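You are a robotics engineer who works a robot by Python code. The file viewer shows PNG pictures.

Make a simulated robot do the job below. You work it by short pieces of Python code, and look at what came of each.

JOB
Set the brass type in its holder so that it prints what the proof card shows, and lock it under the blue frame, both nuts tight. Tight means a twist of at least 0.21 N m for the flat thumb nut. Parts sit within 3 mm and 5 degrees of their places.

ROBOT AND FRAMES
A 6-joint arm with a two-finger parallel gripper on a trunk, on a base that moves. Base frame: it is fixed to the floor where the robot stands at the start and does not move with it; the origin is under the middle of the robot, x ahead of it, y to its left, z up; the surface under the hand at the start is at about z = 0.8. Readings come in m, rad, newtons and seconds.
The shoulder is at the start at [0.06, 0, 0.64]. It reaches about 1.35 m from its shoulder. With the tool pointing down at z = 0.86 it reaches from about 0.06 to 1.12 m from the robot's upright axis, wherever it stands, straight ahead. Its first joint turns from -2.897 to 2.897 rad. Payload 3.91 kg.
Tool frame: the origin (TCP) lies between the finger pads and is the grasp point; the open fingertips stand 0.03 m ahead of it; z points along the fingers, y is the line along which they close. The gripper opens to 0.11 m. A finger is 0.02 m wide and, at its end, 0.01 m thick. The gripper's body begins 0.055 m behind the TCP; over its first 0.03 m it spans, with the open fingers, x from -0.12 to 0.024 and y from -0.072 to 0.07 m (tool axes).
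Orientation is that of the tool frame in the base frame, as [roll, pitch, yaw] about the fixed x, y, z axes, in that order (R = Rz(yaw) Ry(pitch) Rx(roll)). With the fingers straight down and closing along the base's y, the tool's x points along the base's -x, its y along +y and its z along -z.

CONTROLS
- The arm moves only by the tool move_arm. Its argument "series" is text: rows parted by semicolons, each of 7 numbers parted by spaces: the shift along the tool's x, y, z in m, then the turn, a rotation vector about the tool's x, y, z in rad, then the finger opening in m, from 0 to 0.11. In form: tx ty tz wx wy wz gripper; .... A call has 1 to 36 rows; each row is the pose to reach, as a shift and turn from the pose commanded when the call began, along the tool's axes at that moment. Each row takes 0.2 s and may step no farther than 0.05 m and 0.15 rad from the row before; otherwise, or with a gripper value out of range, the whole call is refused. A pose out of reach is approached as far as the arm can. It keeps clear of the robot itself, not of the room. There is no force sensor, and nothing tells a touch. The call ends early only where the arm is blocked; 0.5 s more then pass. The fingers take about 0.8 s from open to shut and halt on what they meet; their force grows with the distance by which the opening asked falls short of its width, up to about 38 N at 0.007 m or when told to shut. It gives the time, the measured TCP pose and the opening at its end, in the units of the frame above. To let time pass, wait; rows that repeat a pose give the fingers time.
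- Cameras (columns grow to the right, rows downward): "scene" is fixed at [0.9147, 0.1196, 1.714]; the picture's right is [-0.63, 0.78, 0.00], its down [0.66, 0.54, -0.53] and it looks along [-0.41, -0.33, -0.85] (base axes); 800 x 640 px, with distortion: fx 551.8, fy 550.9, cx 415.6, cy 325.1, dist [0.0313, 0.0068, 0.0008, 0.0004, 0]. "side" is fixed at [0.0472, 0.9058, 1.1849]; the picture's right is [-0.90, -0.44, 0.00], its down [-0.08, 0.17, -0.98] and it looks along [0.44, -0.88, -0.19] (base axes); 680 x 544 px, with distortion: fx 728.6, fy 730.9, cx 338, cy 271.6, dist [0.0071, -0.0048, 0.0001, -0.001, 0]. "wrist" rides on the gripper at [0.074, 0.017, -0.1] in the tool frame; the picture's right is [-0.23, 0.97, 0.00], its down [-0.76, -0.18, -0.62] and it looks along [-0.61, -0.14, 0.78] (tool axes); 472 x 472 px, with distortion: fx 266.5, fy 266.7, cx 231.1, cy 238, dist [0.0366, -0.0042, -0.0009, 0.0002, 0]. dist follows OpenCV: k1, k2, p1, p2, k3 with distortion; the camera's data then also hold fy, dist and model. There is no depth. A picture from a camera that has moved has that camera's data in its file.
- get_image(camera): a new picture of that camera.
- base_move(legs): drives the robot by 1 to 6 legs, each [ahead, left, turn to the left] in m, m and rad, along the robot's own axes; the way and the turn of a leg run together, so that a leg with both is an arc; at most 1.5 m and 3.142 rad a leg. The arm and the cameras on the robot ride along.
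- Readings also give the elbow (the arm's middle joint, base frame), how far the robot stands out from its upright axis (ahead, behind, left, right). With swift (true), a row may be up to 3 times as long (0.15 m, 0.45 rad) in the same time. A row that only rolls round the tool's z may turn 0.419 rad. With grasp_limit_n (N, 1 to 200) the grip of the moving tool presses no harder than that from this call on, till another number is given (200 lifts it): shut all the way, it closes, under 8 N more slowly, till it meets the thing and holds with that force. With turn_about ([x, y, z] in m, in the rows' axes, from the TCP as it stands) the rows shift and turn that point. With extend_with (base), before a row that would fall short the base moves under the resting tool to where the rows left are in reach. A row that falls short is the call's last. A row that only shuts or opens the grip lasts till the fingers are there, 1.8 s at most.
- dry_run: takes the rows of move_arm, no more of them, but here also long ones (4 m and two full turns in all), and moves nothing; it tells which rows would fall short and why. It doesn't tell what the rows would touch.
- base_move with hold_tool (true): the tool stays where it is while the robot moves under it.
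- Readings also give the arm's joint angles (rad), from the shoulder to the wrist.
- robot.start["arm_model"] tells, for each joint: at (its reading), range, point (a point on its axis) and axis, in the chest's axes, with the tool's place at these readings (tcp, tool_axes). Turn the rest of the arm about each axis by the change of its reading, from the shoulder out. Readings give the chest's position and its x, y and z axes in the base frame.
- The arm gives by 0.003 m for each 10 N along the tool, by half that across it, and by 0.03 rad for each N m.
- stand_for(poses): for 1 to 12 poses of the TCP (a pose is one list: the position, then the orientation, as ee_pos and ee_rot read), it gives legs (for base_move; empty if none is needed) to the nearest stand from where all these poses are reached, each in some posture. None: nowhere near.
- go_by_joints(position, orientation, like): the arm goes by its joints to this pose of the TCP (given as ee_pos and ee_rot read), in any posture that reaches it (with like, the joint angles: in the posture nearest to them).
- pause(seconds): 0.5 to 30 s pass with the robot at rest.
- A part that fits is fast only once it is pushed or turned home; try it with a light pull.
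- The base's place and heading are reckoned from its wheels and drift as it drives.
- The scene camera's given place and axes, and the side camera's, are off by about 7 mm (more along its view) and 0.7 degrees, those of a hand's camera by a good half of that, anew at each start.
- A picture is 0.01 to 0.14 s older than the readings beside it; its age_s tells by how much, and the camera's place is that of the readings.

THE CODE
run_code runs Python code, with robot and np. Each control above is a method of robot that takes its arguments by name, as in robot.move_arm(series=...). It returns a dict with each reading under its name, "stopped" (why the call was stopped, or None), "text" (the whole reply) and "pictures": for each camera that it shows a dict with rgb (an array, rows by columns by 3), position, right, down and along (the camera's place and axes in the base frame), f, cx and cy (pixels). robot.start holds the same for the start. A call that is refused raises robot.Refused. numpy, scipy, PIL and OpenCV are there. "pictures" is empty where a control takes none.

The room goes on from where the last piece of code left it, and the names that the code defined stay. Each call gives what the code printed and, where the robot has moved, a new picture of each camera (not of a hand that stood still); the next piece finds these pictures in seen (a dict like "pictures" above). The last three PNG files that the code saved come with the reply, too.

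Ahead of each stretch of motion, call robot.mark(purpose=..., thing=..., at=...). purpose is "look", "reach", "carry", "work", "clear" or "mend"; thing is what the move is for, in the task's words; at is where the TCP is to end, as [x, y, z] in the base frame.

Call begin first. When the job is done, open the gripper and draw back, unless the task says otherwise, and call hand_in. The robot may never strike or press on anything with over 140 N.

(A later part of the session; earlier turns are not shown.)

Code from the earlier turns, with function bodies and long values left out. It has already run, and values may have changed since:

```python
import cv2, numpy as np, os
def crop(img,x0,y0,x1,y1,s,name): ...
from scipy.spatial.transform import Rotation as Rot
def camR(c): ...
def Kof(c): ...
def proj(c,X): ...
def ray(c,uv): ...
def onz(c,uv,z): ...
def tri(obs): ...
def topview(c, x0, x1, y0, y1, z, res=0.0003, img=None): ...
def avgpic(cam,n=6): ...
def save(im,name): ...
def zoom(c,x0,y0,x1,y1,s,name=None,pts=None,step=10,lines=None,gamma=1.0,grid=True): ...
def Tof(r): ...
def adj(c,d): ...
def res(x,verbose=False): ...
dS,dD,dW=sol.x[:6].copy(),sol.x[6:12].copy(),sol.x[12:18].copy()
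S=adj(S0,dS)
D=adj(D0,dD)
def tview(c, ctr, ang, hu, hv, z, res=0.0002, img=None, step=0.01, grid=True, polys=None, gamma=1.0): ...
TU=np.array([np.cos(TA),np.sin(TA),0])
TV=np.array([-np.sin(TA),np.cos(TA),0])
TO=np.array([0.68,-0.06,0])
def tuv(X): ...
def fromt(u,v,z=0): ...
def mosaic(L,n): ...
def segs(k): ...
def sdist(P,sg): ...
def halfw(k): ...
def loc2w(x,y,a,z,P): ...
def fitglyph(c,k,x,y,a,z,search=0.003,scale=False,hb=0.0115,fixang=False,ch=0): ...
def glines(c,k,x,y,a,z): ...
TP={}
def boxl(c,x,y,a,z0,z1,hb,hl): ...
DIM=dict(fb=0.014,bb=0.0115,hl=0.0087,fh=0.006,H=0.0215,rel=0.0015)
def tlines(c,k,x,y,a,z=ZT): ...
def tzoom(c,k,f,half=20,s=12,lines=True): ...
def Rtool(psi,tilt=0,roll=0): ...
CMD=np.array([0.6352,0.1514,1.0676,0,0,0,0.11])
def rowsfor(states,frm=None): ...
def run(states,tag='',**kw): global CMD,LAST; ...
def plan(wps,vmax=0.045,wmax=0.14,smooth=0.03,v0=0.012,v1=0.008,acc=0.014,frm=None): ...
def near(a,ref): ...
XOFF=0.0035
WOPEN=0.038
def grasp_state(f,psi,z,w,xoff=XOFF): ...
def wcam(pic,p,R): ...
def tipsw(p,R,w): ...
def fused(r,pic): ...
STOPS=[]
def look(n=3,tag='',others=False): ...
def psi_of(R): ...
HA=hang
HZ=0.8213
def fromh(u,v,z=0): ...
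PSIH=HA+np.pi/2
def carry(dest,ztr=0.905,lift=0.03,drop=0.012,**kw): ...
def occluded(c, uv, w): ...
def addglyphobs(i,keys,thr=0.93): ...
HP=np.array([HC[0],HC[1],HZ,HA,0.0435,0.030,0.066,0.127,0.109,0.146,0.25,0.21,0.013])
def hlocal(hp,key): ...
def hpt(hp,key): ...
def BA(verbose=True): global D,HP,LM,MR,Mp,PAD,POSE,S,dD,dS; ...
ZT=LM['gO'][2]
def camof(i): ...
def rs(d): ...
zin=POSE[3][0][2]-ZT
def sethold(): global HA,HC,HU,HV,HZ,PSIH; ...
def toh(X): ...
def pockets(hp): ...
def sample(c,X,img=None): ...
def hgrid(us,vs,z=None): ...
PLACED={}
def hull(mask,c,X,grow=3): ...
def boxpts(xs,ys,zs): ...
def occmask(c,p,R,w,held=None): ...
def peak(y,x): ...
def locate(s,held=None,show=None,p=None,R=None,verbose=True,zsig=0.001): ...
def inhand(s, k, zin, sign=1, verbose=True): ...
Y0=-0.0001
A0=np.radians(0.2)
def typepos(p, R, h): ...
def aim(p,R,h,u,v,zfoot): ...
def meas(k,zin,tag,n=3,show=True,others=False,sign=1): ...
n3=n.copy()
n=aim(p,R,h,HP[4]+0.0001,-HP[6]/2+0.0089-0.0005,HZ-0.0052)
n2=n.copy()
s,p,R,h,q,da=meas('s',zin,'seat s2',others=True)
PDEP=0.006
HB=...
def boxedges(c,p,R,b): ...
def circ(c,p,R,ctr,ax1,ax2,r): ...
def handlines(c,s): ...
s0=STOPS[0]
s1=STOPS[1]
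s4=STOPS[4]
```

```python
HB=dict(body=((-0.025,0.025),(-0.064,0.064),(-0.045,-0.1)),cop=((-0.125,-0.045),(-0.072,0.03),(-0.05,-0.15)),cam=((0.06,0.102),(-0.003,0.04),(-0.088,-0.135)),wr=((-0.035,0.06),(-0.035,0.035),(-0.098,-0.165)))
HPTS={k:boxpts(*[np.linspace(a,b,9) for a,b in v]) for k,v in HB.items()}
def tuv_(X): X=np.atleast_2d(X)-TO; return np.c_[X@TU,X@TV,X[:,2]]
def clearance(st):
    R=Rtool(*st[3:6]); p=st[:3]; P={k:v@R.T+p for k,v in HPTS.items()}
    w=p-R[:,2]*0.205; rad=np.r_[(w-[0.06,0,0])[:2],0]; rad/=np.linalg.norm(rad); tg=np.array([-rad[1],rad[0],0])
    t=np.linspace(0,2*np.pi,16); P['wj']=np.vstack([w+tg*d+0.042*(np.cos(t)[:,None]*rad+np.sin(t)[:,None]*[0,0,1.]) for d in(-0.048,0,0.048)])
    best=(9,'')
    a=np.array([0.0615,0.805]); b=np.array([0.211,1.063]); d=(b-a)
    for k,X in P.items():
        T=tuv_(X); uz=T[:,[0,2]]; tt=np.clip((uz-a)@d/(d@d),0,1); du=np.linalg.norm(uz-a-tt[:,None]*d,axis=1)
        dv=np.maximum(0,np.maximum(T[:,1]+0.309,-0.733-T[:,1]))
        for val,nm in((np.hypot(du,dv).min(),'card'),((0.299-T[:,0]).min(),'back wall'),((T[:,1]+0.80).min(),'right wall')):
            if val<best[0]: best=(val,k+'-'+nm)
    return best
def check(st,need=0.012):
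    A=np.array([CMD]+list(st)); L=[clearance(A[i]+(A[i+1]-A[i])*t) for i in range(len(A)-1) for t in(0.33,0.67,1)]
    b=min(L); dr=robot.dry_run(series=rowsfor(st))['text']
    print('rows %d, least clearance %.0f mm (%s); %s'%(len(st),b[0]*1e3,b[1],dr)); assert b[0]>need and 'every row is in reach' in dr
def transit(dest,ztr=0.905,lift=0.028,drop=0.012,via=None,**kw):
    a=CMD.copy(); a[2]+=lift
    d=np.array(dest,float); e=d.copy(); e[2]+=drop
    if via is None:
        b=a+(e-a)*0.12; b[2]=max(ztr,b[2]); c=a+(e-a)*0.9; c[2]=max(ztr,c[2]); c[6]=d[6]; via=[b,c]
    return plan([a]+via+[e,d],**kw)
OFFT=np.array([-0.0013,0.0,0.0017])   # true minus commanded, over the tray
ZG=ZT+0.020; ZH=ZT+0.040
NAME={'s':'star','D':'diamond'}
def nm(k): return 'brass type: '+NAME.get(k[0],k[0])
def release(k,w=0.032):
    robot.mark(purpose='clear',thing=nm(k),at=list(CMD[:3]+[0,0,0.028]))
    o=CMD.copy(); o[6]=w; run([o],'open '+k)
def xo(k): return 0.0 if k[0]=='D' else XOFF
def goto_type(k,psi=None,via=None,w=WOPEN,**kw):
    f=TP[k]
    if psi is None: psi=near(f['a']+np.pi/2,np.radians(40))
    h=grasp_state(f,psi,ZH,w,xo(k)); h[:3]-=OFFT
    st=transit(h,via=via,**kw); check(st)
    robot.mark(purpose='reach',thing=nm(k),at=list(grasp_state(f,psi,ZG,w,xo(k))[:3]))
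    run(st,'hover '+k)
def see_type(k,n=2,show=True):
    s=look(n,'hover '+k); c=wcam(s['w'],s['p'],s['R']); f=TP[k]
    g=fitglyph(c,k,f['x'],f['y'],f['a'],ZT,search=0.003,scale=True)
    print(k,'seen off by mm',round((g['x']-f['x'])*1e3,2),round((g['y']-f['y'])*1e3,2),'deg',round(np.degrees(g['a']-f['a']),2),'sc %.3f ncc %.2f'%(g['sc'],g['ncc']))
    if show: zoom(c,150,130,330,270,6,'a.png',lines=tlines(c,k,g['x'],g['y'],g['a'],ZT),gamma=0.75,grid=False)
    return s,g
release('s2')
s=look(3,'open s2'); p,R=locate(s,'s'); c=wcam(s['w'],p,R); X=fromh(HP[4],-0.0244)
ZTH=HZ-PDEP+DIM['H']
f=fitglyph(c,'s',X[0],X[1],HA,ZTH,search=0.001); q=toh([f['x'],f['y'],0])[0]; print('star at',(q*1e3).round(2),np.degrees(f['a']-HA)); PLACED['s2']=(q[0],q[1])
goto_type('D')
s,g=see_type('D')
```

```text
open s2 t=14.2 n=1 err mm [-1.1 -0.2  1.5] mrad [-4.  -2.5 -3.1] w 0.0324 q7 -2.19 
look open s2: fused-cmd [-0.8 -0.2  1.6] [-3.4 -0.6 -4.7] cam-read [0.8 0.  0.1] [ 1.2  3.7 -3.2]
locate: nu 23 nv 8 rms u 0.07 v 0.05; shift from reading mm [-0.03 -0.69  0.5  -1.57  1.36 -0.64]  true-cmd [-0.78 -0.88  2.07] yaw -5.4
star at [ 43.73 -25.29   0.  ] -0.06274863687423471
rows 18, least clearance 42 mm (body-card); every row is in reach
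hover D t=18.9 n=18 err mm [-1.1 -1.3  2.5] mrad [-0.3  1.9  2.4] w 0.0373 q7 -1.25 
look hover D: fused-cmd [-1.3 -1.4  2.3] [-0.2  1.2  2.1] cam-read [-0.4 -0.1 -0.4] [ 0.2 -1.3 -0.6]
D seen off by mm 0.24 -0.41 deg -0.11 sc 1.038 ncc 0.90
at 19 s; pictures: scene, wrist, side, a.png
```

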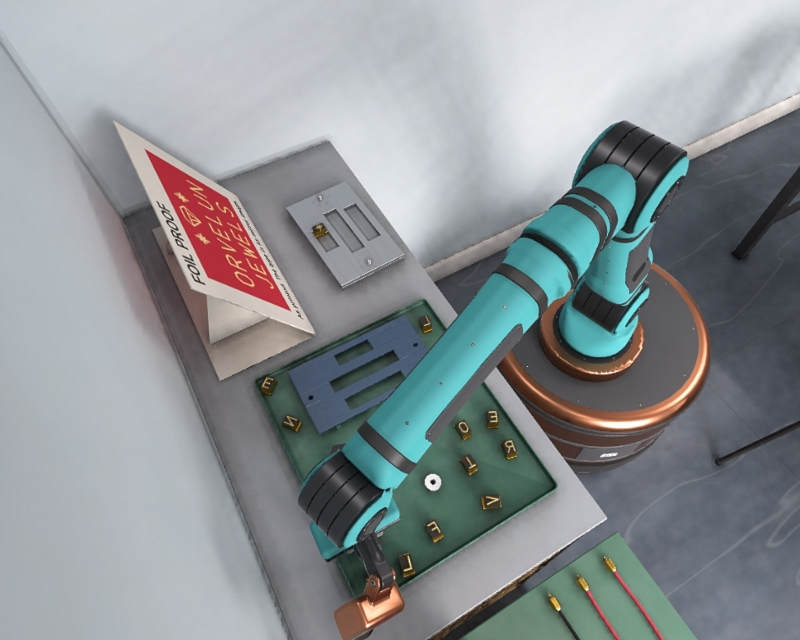

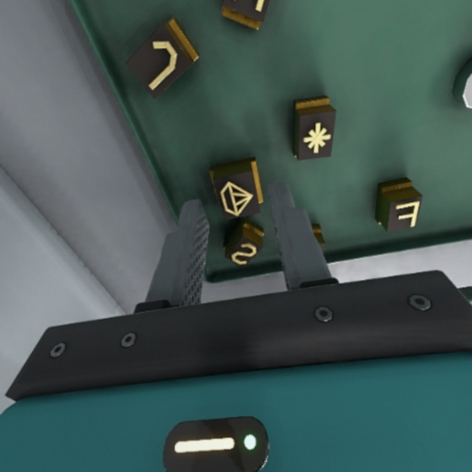

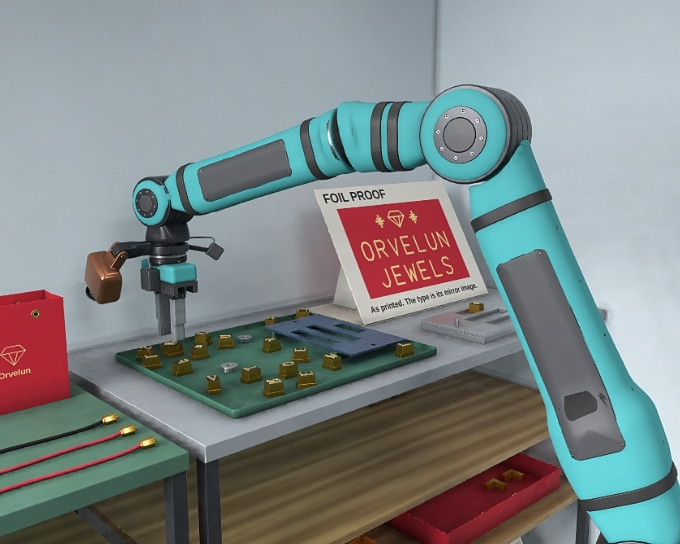

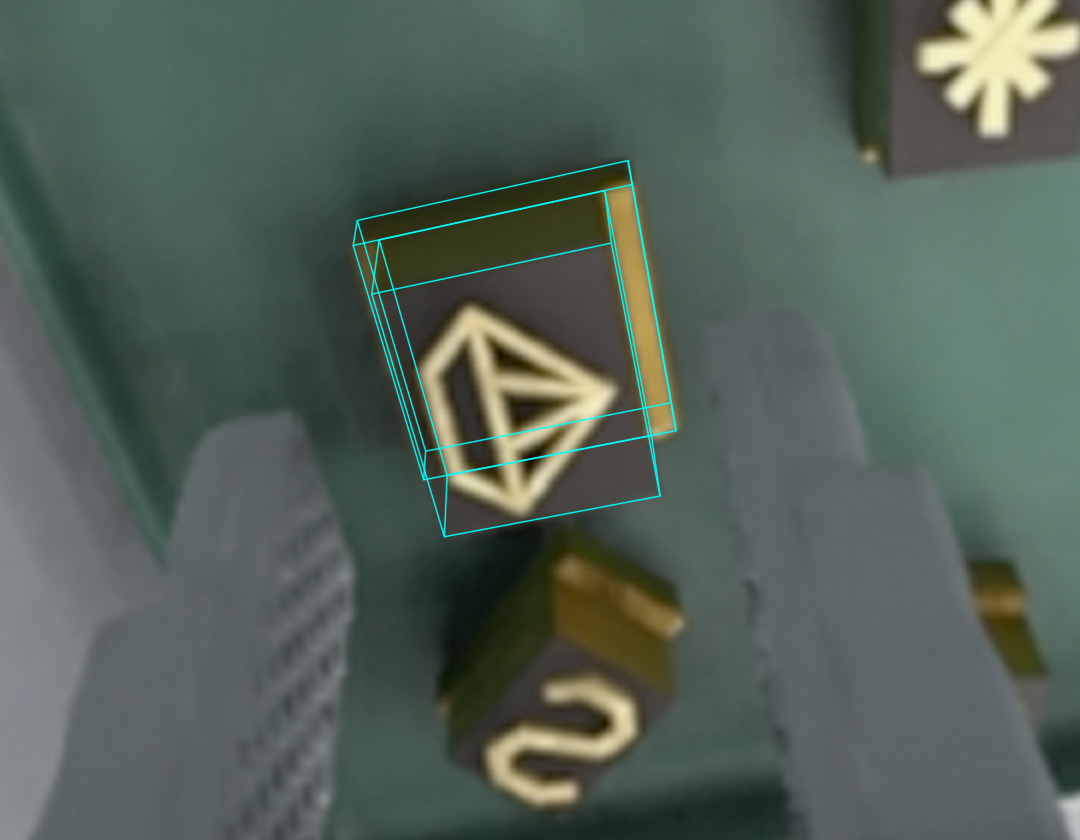

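```python
L=[]
for sx in STOPS[-3:-1]:
    c=wcam(sx['w'],sx['pl'],sx['Rl']); X=fromh(HP[4],-0.0244)
    f=fitglyph(c,'s',X[0],X[1],HA,ZTH,search=0.001,scale=True,hb=0.010); print(sx['tag'],(toh([f['x'],f['y'],0])*1e3).round(2),f['sc'],f['ncc'],(toh(sx['pl'])*1e3).round(2),sx['r']['joint angles'], (Rot.from_matrix(sx['Rl']@Rtool(*sx['cmd'][3:6]).T).as_rotvec()*1e3).round(1))
    L.append(zoom(c,195,160,280,235,9,gamma=0.6,step=5))
save(np.hstack(L),'a.png')
sx=STOPS[-2]; c=wcam(sx['w'],sx['pl'],sx['Rl'])
save(tview(c,fromh(HP[4],-0.0244),HA,0.03,0.045,HZ,0.00008,polys=pockets(HP),step=0.005,gamma=0.7),'b.png')
```

```text
seat s2 [[ 43.74 -24.38   0.  ]] 0.9816617127422226 0.913765879276724 [[ 43.74 -22.01 855.69]] [0.946, 0.143, 0.0, 1.803, 0.0, 1.197, -2.204] [1.7 4.4 4.1]
open s2 [[ 43.73 -25.28   0.  ]] 0.9671300486887809 0.9194490731816148 [[ 43.97 -21.9  855.53]] [0.946, 0.141, 0.0, 1.805, 0.0, 1.189, -2.194] [-4.9  0.8 -5.4]
at 19 s; pictures: a.png, b.png
```

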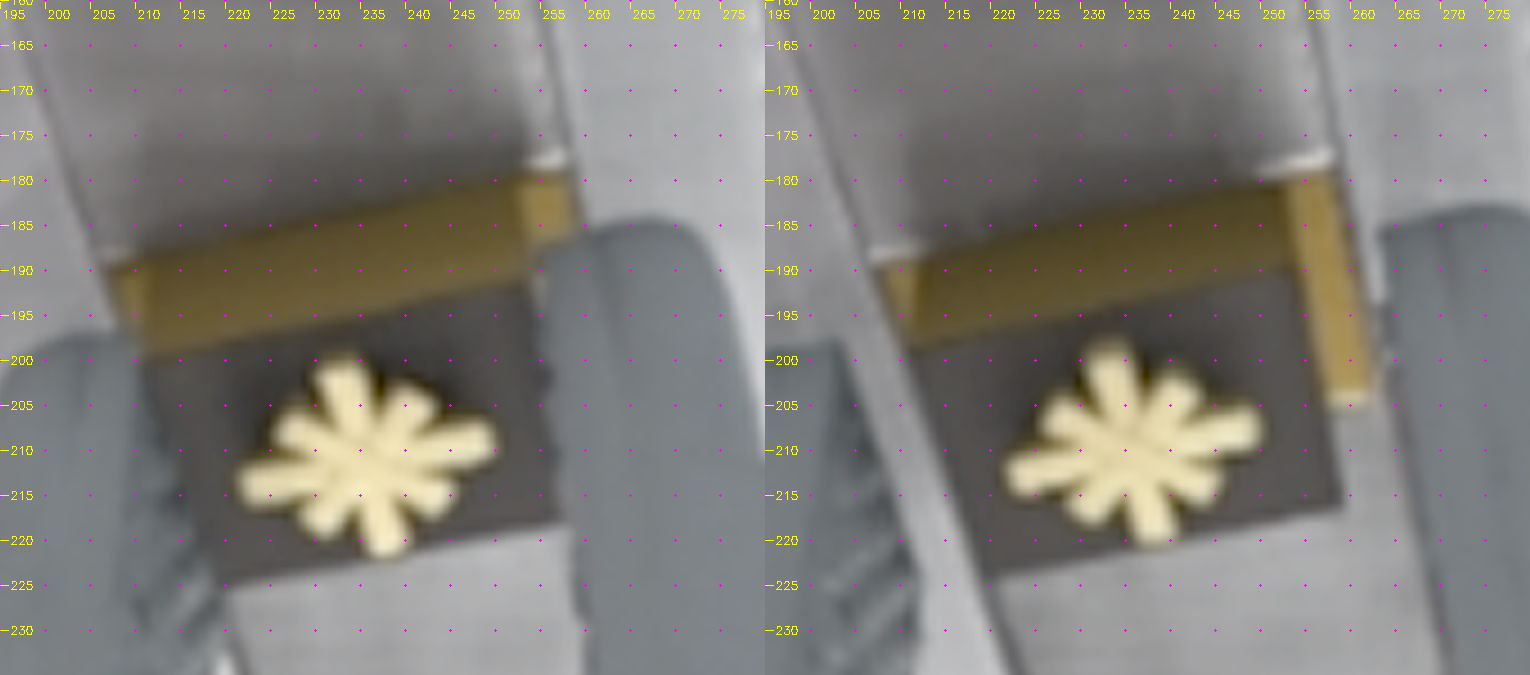

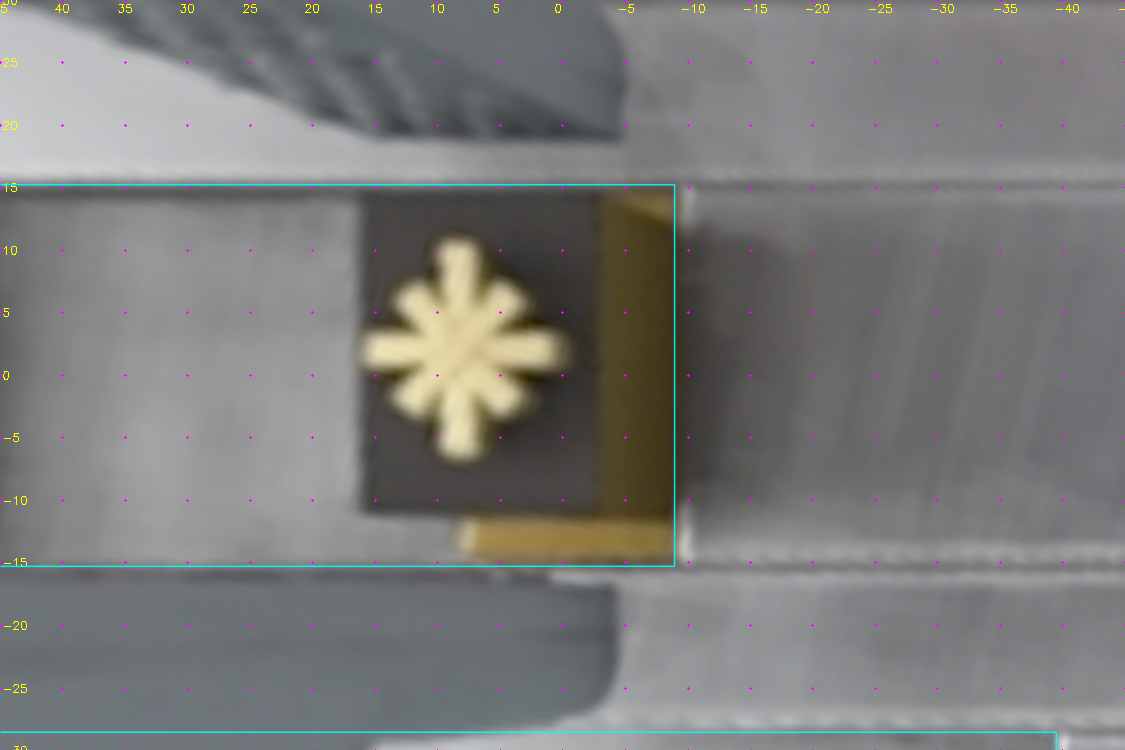

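```python
PDEP=0.0073; ZTH=HZ-PDEP+DIM['H']; ZG=ZT+0.019
PLACED['s2']=(0.0437,-0.0245)
def grab(k,s,g,sign=1):
    tgt=grasp_state(g,near(g['a']+sign*np.pi/2,CMD[3]),ZG,CMD[6],xo(k))
    new=CMD.copy(); new[:3]+=tgt[:3]-s['p']; new[3]+=tgt[3]-near(psi_of(s['R']),CMD[3])
    assert np.linalg.norm(new[:2]-CMD[:2])<0.005 and abs(new[3]-CMD[3])<0.1
    mid=new.copy(); mid[2]=CMD[2]-0.008
    run(plan([mid,new],smooth=0.006,v0=0.009,v1=0.005,acc=0.005),'down '+k)
    cl=CMD.copy(); cl[6]=0; r=run([cl],'close '+k,grasp_limit_n=20)
    assert 0.022<r['width']<0.0255
    s2=look(2,'closed '+k); s2['xo']=xo(k)
    zin=(s2['p'][2]+s['p'][2]+CMD[2]-s['cmd'][2])/2-ZT; print('zin %.2f'%(zin*1e3))
    return inhand(s2,k,zin,sign)
OFFH=np.array([-0.0005,-0.0022,0.0016]); OFFY=0.004  # true minus commanded over the holder
def carry_type(k,h,row,v,above=0.004,via=None,psi=None,**kw):
    psi=PSIH-A0-OFFY if psi is None else psi
    X=fromh((1-row)*HP[4],v,HZ+above)-Rtool(psi)@[h['x'],Y0,h['zin']+DIM['H']]
    st=transit(np.r_[X-OFFH,psi,0,0,0],via=via,lift=0.03,drop=0.022,v1=0.005,acc=0.012,**kw); check(st)
    robot.mark(purpose='carry',thing=nm(k),at=list(X-[0,0,above+PDEP]))
    run(st,'over '+k)
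def meas(k,zin,tag,n=3,show=True,others=False,sign=1,nb=None):
    s=look(n,tag,others); s['xo']=xo(k); p,R=locate(s,k); h=inhand(s,k,zin,sign); q,da=typepos(p,R,h)
    print('TYPE u %.2f v %.2f foot above rim %.2f yaw %.2f'%(q[0]*1e3,q[1]*1e3,(q[2]-HZ)*1e3,np.degrees(da)))
    c=wcam(s['w'],p,R)
    if nb:
        X=fromh(*PLACED[nb]); f=fitglyph(c,nb,X[0],X[1],HA,ZTH,search=0.001,scale=True); qq=toh([f['x'],f['y'],0])[0]
        print('neighbour',nb,'u %.2f v %.2f yaw %.2f sc %.3f ncc %.2f'%(qq[0]*1e3,qq[1]*1e3,np.degrees(f['a']-HA),f['sc'],f['ncc'])); s['nb']=qq
    if show: save(tview(c,fromh(round(q[0]/HP[4])*HP[4],q[1]),HA,0.03,0.05,HZ,0.00008,polys=pockets(HP),step=0.005,gamma=0.7),'b.png')
    return s,p,R,h,q,da
h=grab('D',s,g)
carry_type('D',h,0,-0.0245+0.0089+0.015+0.003)
s,p,R,h,q,da=meas('D',h['zin'],'over D',nb='s2')
```

```text
down D t=19.9 n=3 err mm [-1.3 -0.2  2. ] mrad [ 0.6  1.5 -1.5] w 0.0373 q7 -1.24 
close D t=21.0 n=1 err mm [-0.3 -1.1  0. ] mrad [-1.6  6.7 -3.5] w 0.0235 q7 -1.24 
look closed D: fused-cmd [-0.2 -1.5  0.8] [-0.3  5.8 -3.6] cam-read [ 0.3 -0.9  1.5] [ 2.6 -1.8 -0.2]
zin 18.24
in hand D: glyph x 0.93 y -0.30 a 0.07 ncc 0.88 | x by top edge 1.04 (a -0.11) by foot edge 1.18 (a 0.39)
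rows 19, least clearance 48 mm (body-card); every row is in reach
over D t=25.9 n=19 err mm [-0.3 -1.1  1.8] mrad [ 2.4  0.9 -6. ] w 0.0235 q7 -2.16 
look over D: fused-cmd [-0.8 -0.9  1.7] [ 1.8  1.7 -6.3] cam-read [-1.1  0.4 -0.2] [-1.2  1.6 -0.7]
locate: nu 22 nv 10 rms u 0.12 v 0.13; shift from reading mm [ 0.13 -0.56  0.27 -0.04 -0.08  2.44]  true-cmd [-0.7  -1.48  1.92] yaw -3.9
in hand D: glyph x 0.89 y -0.33 a -0.01 ncc 0.73 | x by top edge 0.89 (a 0.36) by foot edge 1.21 (a 0.14)
TYPE u 43.30 v 3.11 foot above rim 4.32 yaw -0.45
neighbour s2 u 43.75 v -24.61 yaw -0.16 sc 0.977 ncc 0.97
at 26 s; pictures: scene, wrist, side, b.png
```

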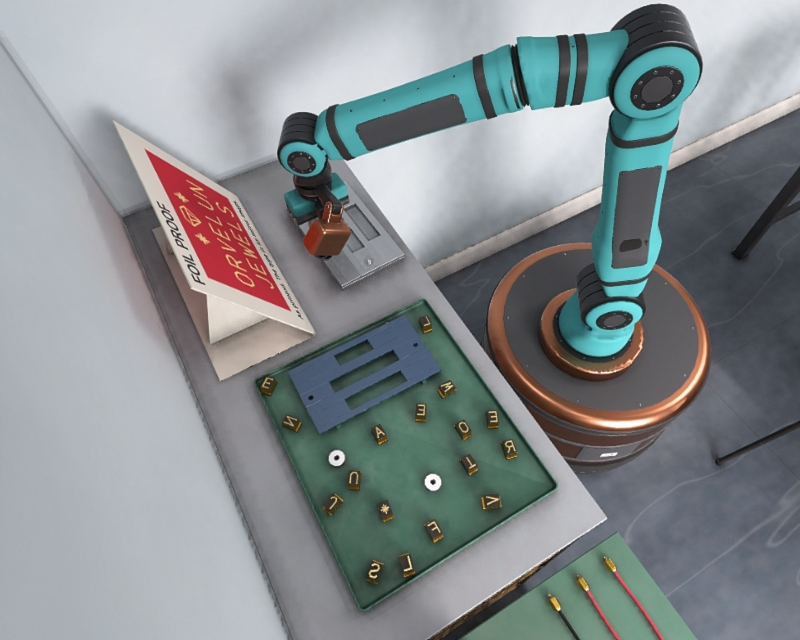

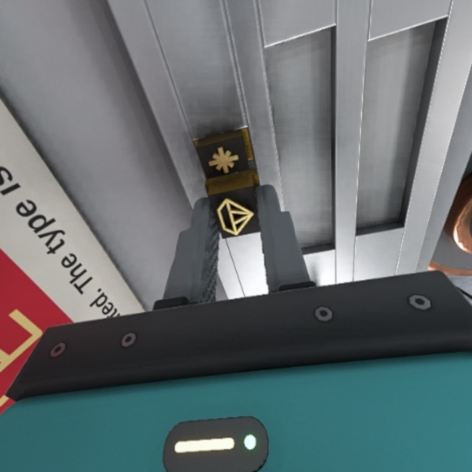

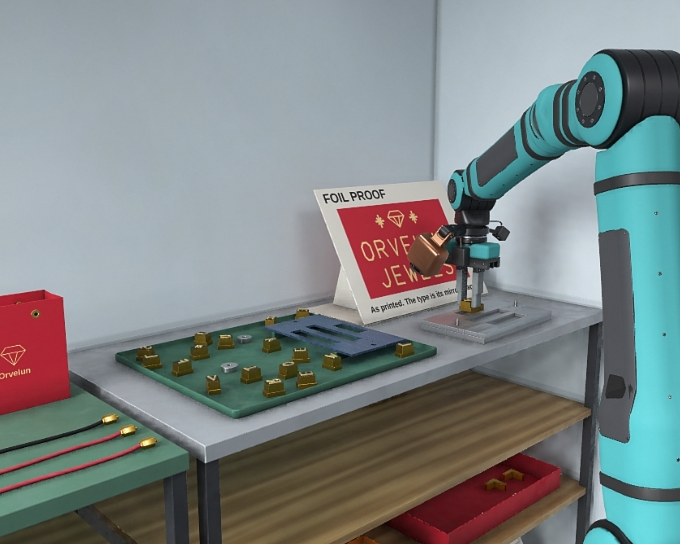

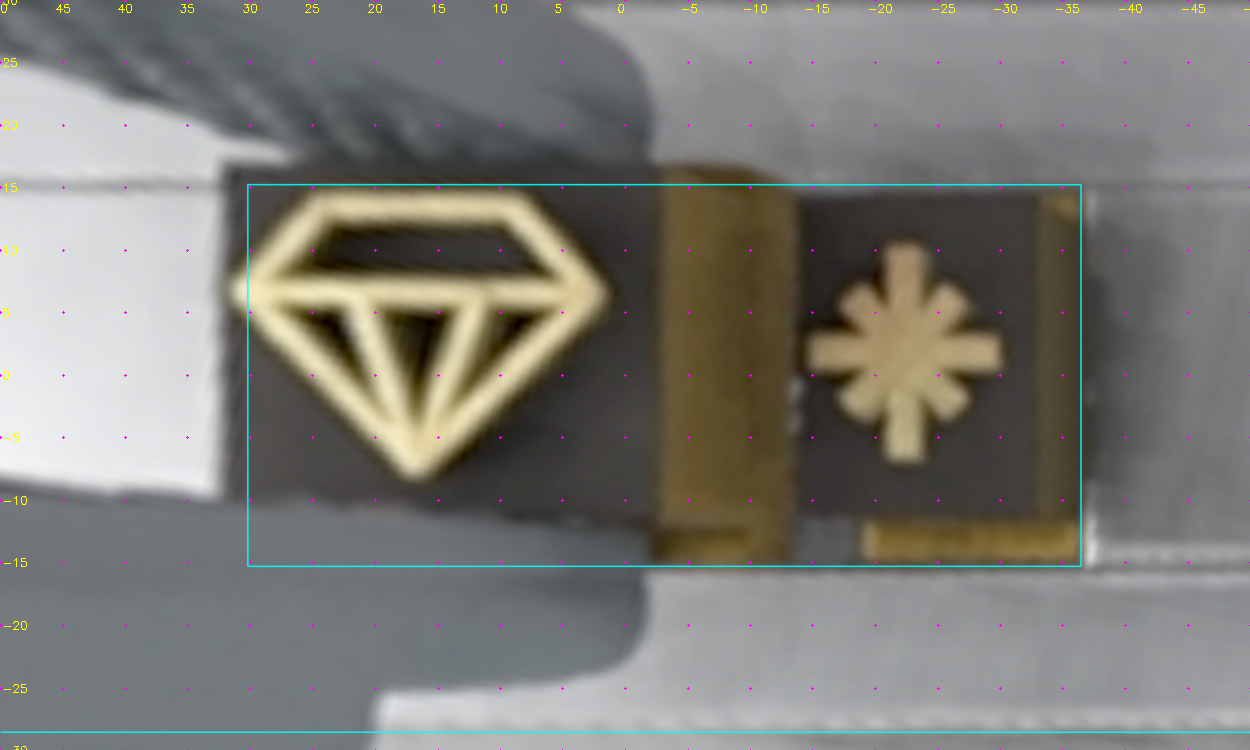

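```python
def hw2(k): return 0.0148 if k[0]=='D' else 0.0089
def lower(k,p,R,h,row,v,depth=0.0035):
    n=aim(p,R,h,(1-row)*HP[4],v,HZ+0.0012); n2=n.copy(); n2[2]-=0.002; n3=n.copy(); n3[2]-=0.0012+depth
    run([n,n2,n3],'in '+k)
def seat(k,p,R,h,row,v,push=0.0007):
    n=aim(p,R,h,(1-row)*HP[4],v-push,HZ-0.0058); n2=n.copy(); n2[2]-=0.0019
    run([n,n2],'seat '+k)
vt=-0.0246+0.0089+0.0148
lower('D',p,R,h,0,vt+0.0015)
s,p,R,h,q,da=meas('D',h['zin'],'in D',nb='s2')
if q[2]-HZ<-0.0022 and abs(h['xt']-0.0009)<0.0005:
    seat('D',p,R,h,0,vt)
    s,p,R,h,q,da=meas('D',h['zin'],'seat D',nb='s2')
```

```text
in D t=26.9 n=3 err mm [-0.1 -1.6  1.1] mrad [ 4.3  3.5 -4.8] w 0.0235 q7 -2.17 
look in D: fused-cmd [ 0.1 -1.   1.2] [ 3.7  2.7 -4.9] cam-read [0.3 1.2 0.2] [-1.2 -1.4 -0.1]
locate: nu 19 nv 10 rms u 0.11 v 0.12; shift from reading mm [-0.83 -0.6   0.98 -0.72  0.16  2.22]  true-cmd [-0.75 -1.59  2.17] yaw -2.7
in hand D: glyph x 0.91 y -0.33 a -0.12 ncc 0.88 | x by top edge 0.97 (a 0.14) by foot edge nan (a nan)
TYPE u 43.73 v 0.49 foot above rim -3.25 yaw 0.07
neighbour s2 u 43.69 v -24.55 yaw -0.07 sc 0.975 ncc 0.95
seat D t=27.5 n=2 err mm [-0.6  0.6  1.3] mrad [ 3.7  1.5 -3.6] w 0.0235 q7 -2.18 
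look seat D: fused-cmd [-1.2  0.1  1.3] [ 3.7  1.3 -3.8] cam-read [-1.1 -1.   0. ] [ 0.2 -0.6 -0.4]
locate: nu 15 nv 12 rms u 0.15 v 0.11; shift from reading mm [ 0.54 -0.46  0.79 -0.1   2.5   1.02]  true-cmd [-0.65 -0.35  2.12] yaw -2.8
in hand D: glyph x 0.92 y -0.33 a 0.00 ncc 0.89 | x by top edge nan (a nan) by foot edge 1.13 (a -3.75)
TYPE u 43.47 v -0.39 foot above rim -7.75 yaw -0.01
neighbour s2 u 43.82 v -24.65 yaw -0.05 sc 0.981 ncc 0.98
at 28 s; pictures: scene, wrist, side, b.png
```

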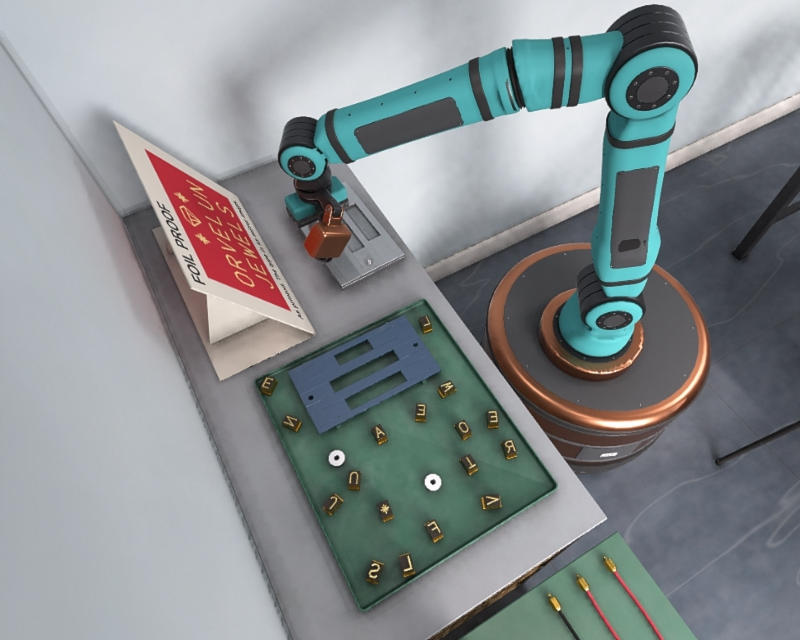

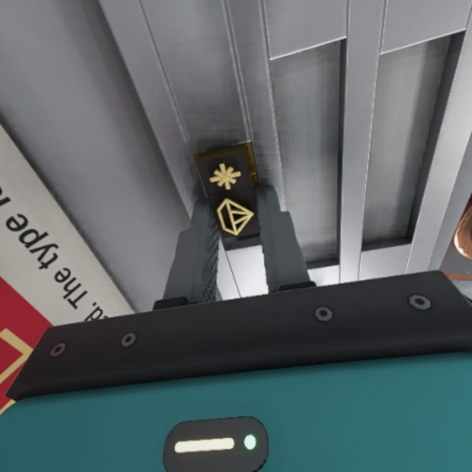

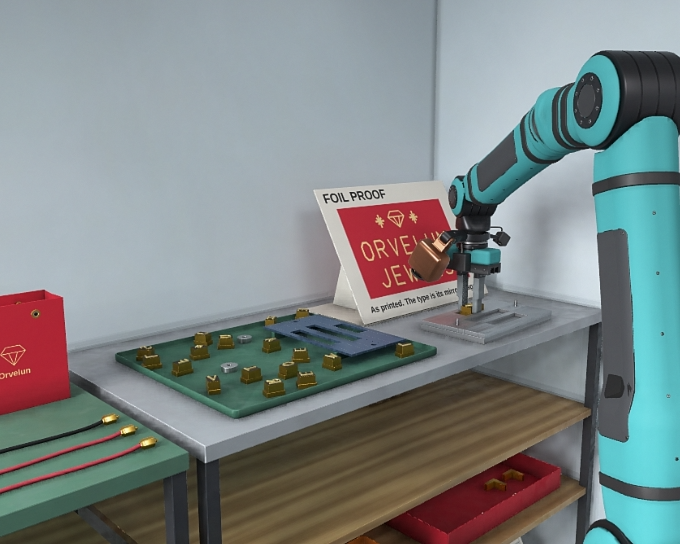

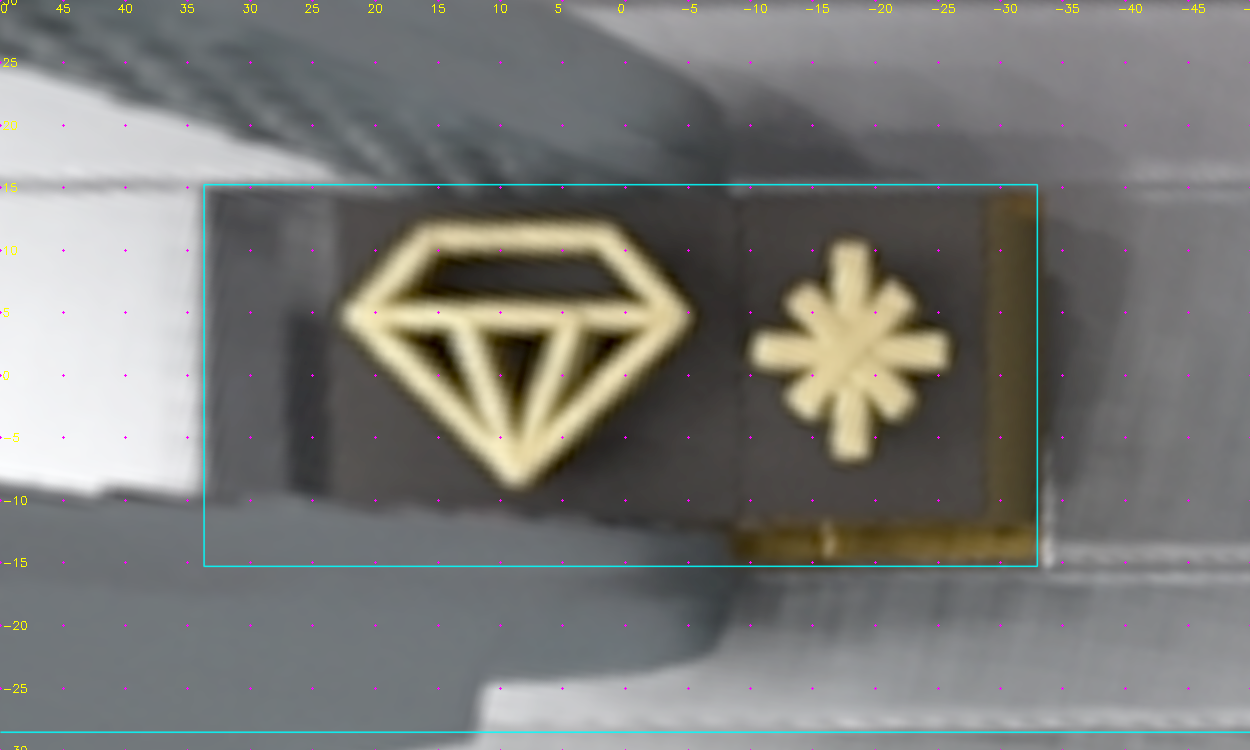

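```python
def after(k,row,v,keys=()):
    s=look(2,'open '+k); s['xo']=xo(k); p,R=locate(s,k); c=wcam(s['w'],p,R); PLACED[k]=((1-row)*HP[4],v)
    for kk in (k,)+tuple(keys):
        X=fromh(*PLACED[kk]); f=fitglyph(c,kk,X[0],X[1],HA,ZTH,search=0.001,scale=True,hb=0.0105); q=toh([f['x'],f['y'],0])[0]
        print(' placed',kk,'u %.2f v %.2f yaw %.2f sc %.3f ncc %.2f'%(q[0]*1e3,q[1]*1e3,np.degrees(f['a']-HA),f['sc'],f['ncc']))
        if f['ncc']>0.8: PLACED[kk]=(q[0],q[1])
    save(tview(c,fromh((1-row)*HP[4],v-0.01),HA,0.025,0.06,HZ,0.0001,polys=pockets(HP),step=0.005,gamma=0.7),'c.png')
release('D'); after('D',0,-0.0006,['s2'])
goto_type('s1',psi=near(TP['s1']['a']-np.pi/2,np.radians(150)))
s,g=see_type('s1')
```

```text
open D t=28.1 n=1 err mm [-1.6 -0.9  0.3] mrad [ 6.2  2.8 -3.6] w 0.0315 q7 -2.18 
look open D: fused-cmd [-1.1 -0.9  1.4] [ 6.   1.8 -5.1] cam-read [ 1. -0.  2.] [-0.4 -2.  -3. ]
locate: nu 16 nv 12 rms u 0.17 v 0.08; shift from reading mm [-0.33 -0.65  0.04 -0.58  4.07  1.48]  true-cmd [-1.48 -1.55  1.39] yaw -3.7
 placed D u 43.78 v -0.76 yaw 0.13 sc 1.036 ncc 0.90
 placed s2 u 43.83 v -24.66 yaw -0.03 sc 0.982 ncc 0.98
rows 17, least clearance 65 mm (cam-card); every row is in reach
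hover s1 t=32.6 n=17 err mm [-0.2 -1.3  2.1] mrad [-1.4  0.8 -1.8] w 0.0378 q7 -2.71 
look hover s1: fused-cmd [-0.5 -1.4  1.9] [ 0.3 -0.8 -2.3] cam-read [-0.6 -0.2 -0.4] [ 3.3 -3.1 -1. ]
s1 seen off by mm 0.48 -0.74 deg 0.55 sc 0.984 ncc 0.95
at 33 s; pictures: scene, wrist, side, c.png, a.png
```

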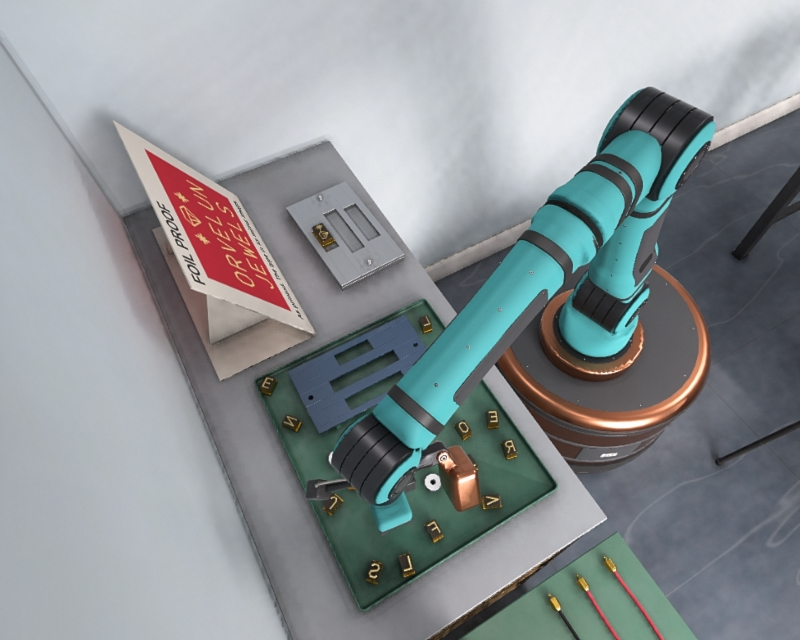

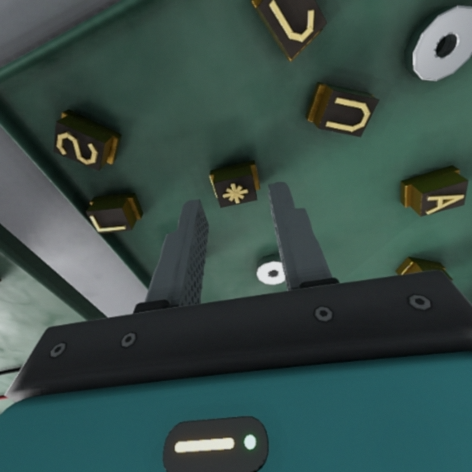

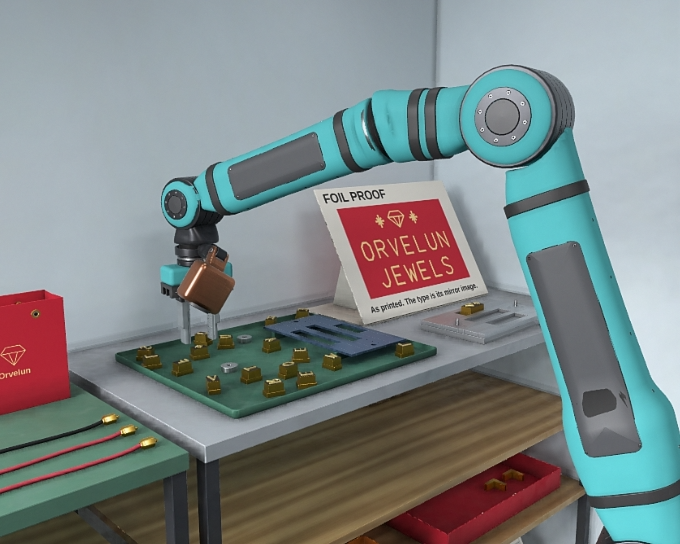

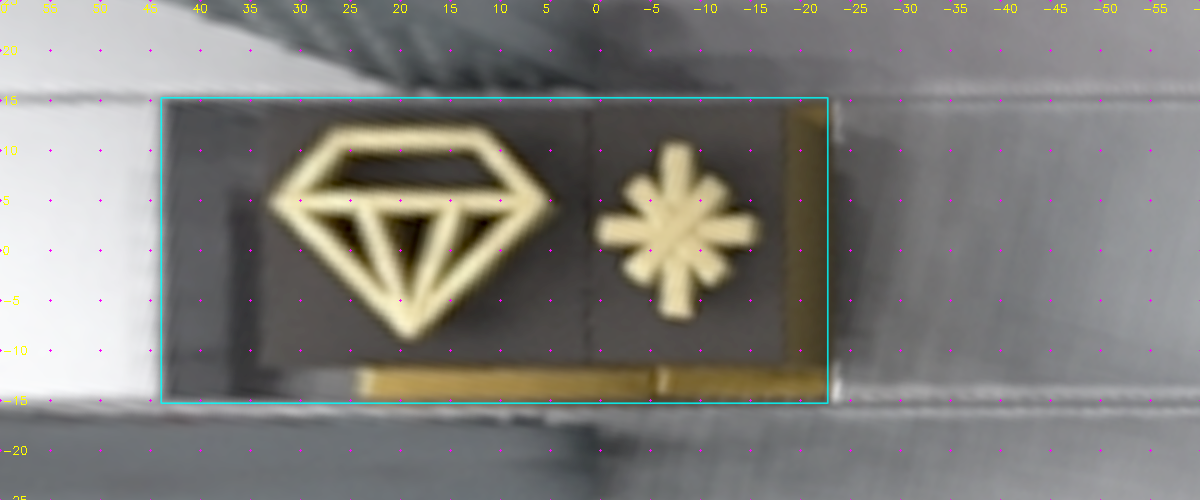

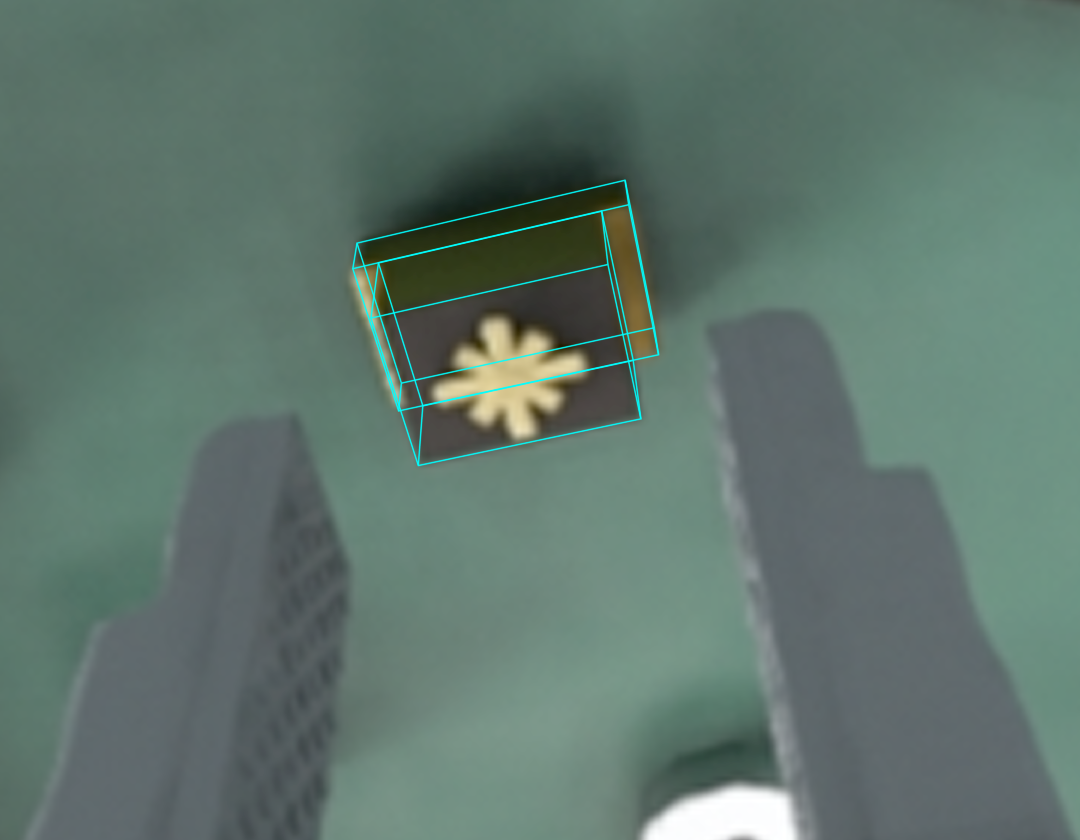

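```python
def hw2(k): return 0.01495 if k[0]=='D' else 0.00895
h=grab('s1',s,g,sign=-1)
vt=PLACED['D'][1]+hw2('D')+hw2('s')
OFFH=np.array([-0.0006,-0.0018,0.0018]); OFFY=-0.003
carry_type('s1',h,0,vt+0.003)
s,p,R,h,q,da=meas('s1',h['zin'],'over s1',nb='D'); print(vt)
```

```text
down s1 t=33.6 n=3 err mm [-0.7 -2.2  2.9] mrad [-0.1  1.2  1.2] w 0.0378 q7 -2.73 
close s1 t=34.6 n=1 err mm [-0.5 -1.1  0.8] mrad [0.9 2.9 1.2] w 0.0234 q7 -2.73 
look closed s1: fused-cmd [-0.3 -1.2  1.7] [-0.3  3.1  1. ] cam-read [ 0.4 -0.3  1.7] [-2.4  0.4 -0.4]
zin 18.89
in hand s1: glyph x 3.91 y -0.07 a -0.14 ncc 0.90 | x by top edge 4.04 (a -0.22) by foot edge 4.02 (a 0.27)
rows 17, least clearance 71 mm (cam-card); every row is in reach
over s1 t=38.5 n=17 err mm [-1.8 -1.9 -0.7] mrad [-2.  -3.1  2. ] w 0.0234 q7 -2.14 
look over s1: fused-cmd [-1.7 -1.8 -0.2] [-2.5 -3.5  0.5] cam-read [0.2 0.1 1. ] [-0.9 -0.8 -3.1]
locate: nu 21 nv 4 rms u 0.08 v 0.04; shift from reading mm [-0.44 -0.14  1.31  0.6  -0.17  0.92]  true-cmd [-2.15 -1.96  1.11] yaw 1.4
in hand s1: glyph x 3.76 y 0.06 a -0.07 ncc 0.83 | x by top edge 3.87 (a 0.00) by foot edge 2.92 (a 1.65)
TYPE u 42.54 v 25.63 foot above rim 3.32 yaw 0.25
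neighbour D u 43.70 v -0.98 yaw -0.20 sc 1.038 ncc 0.87
0.023138245903695977
at 38 s; pictures: scene, wrist, side, b.png
```

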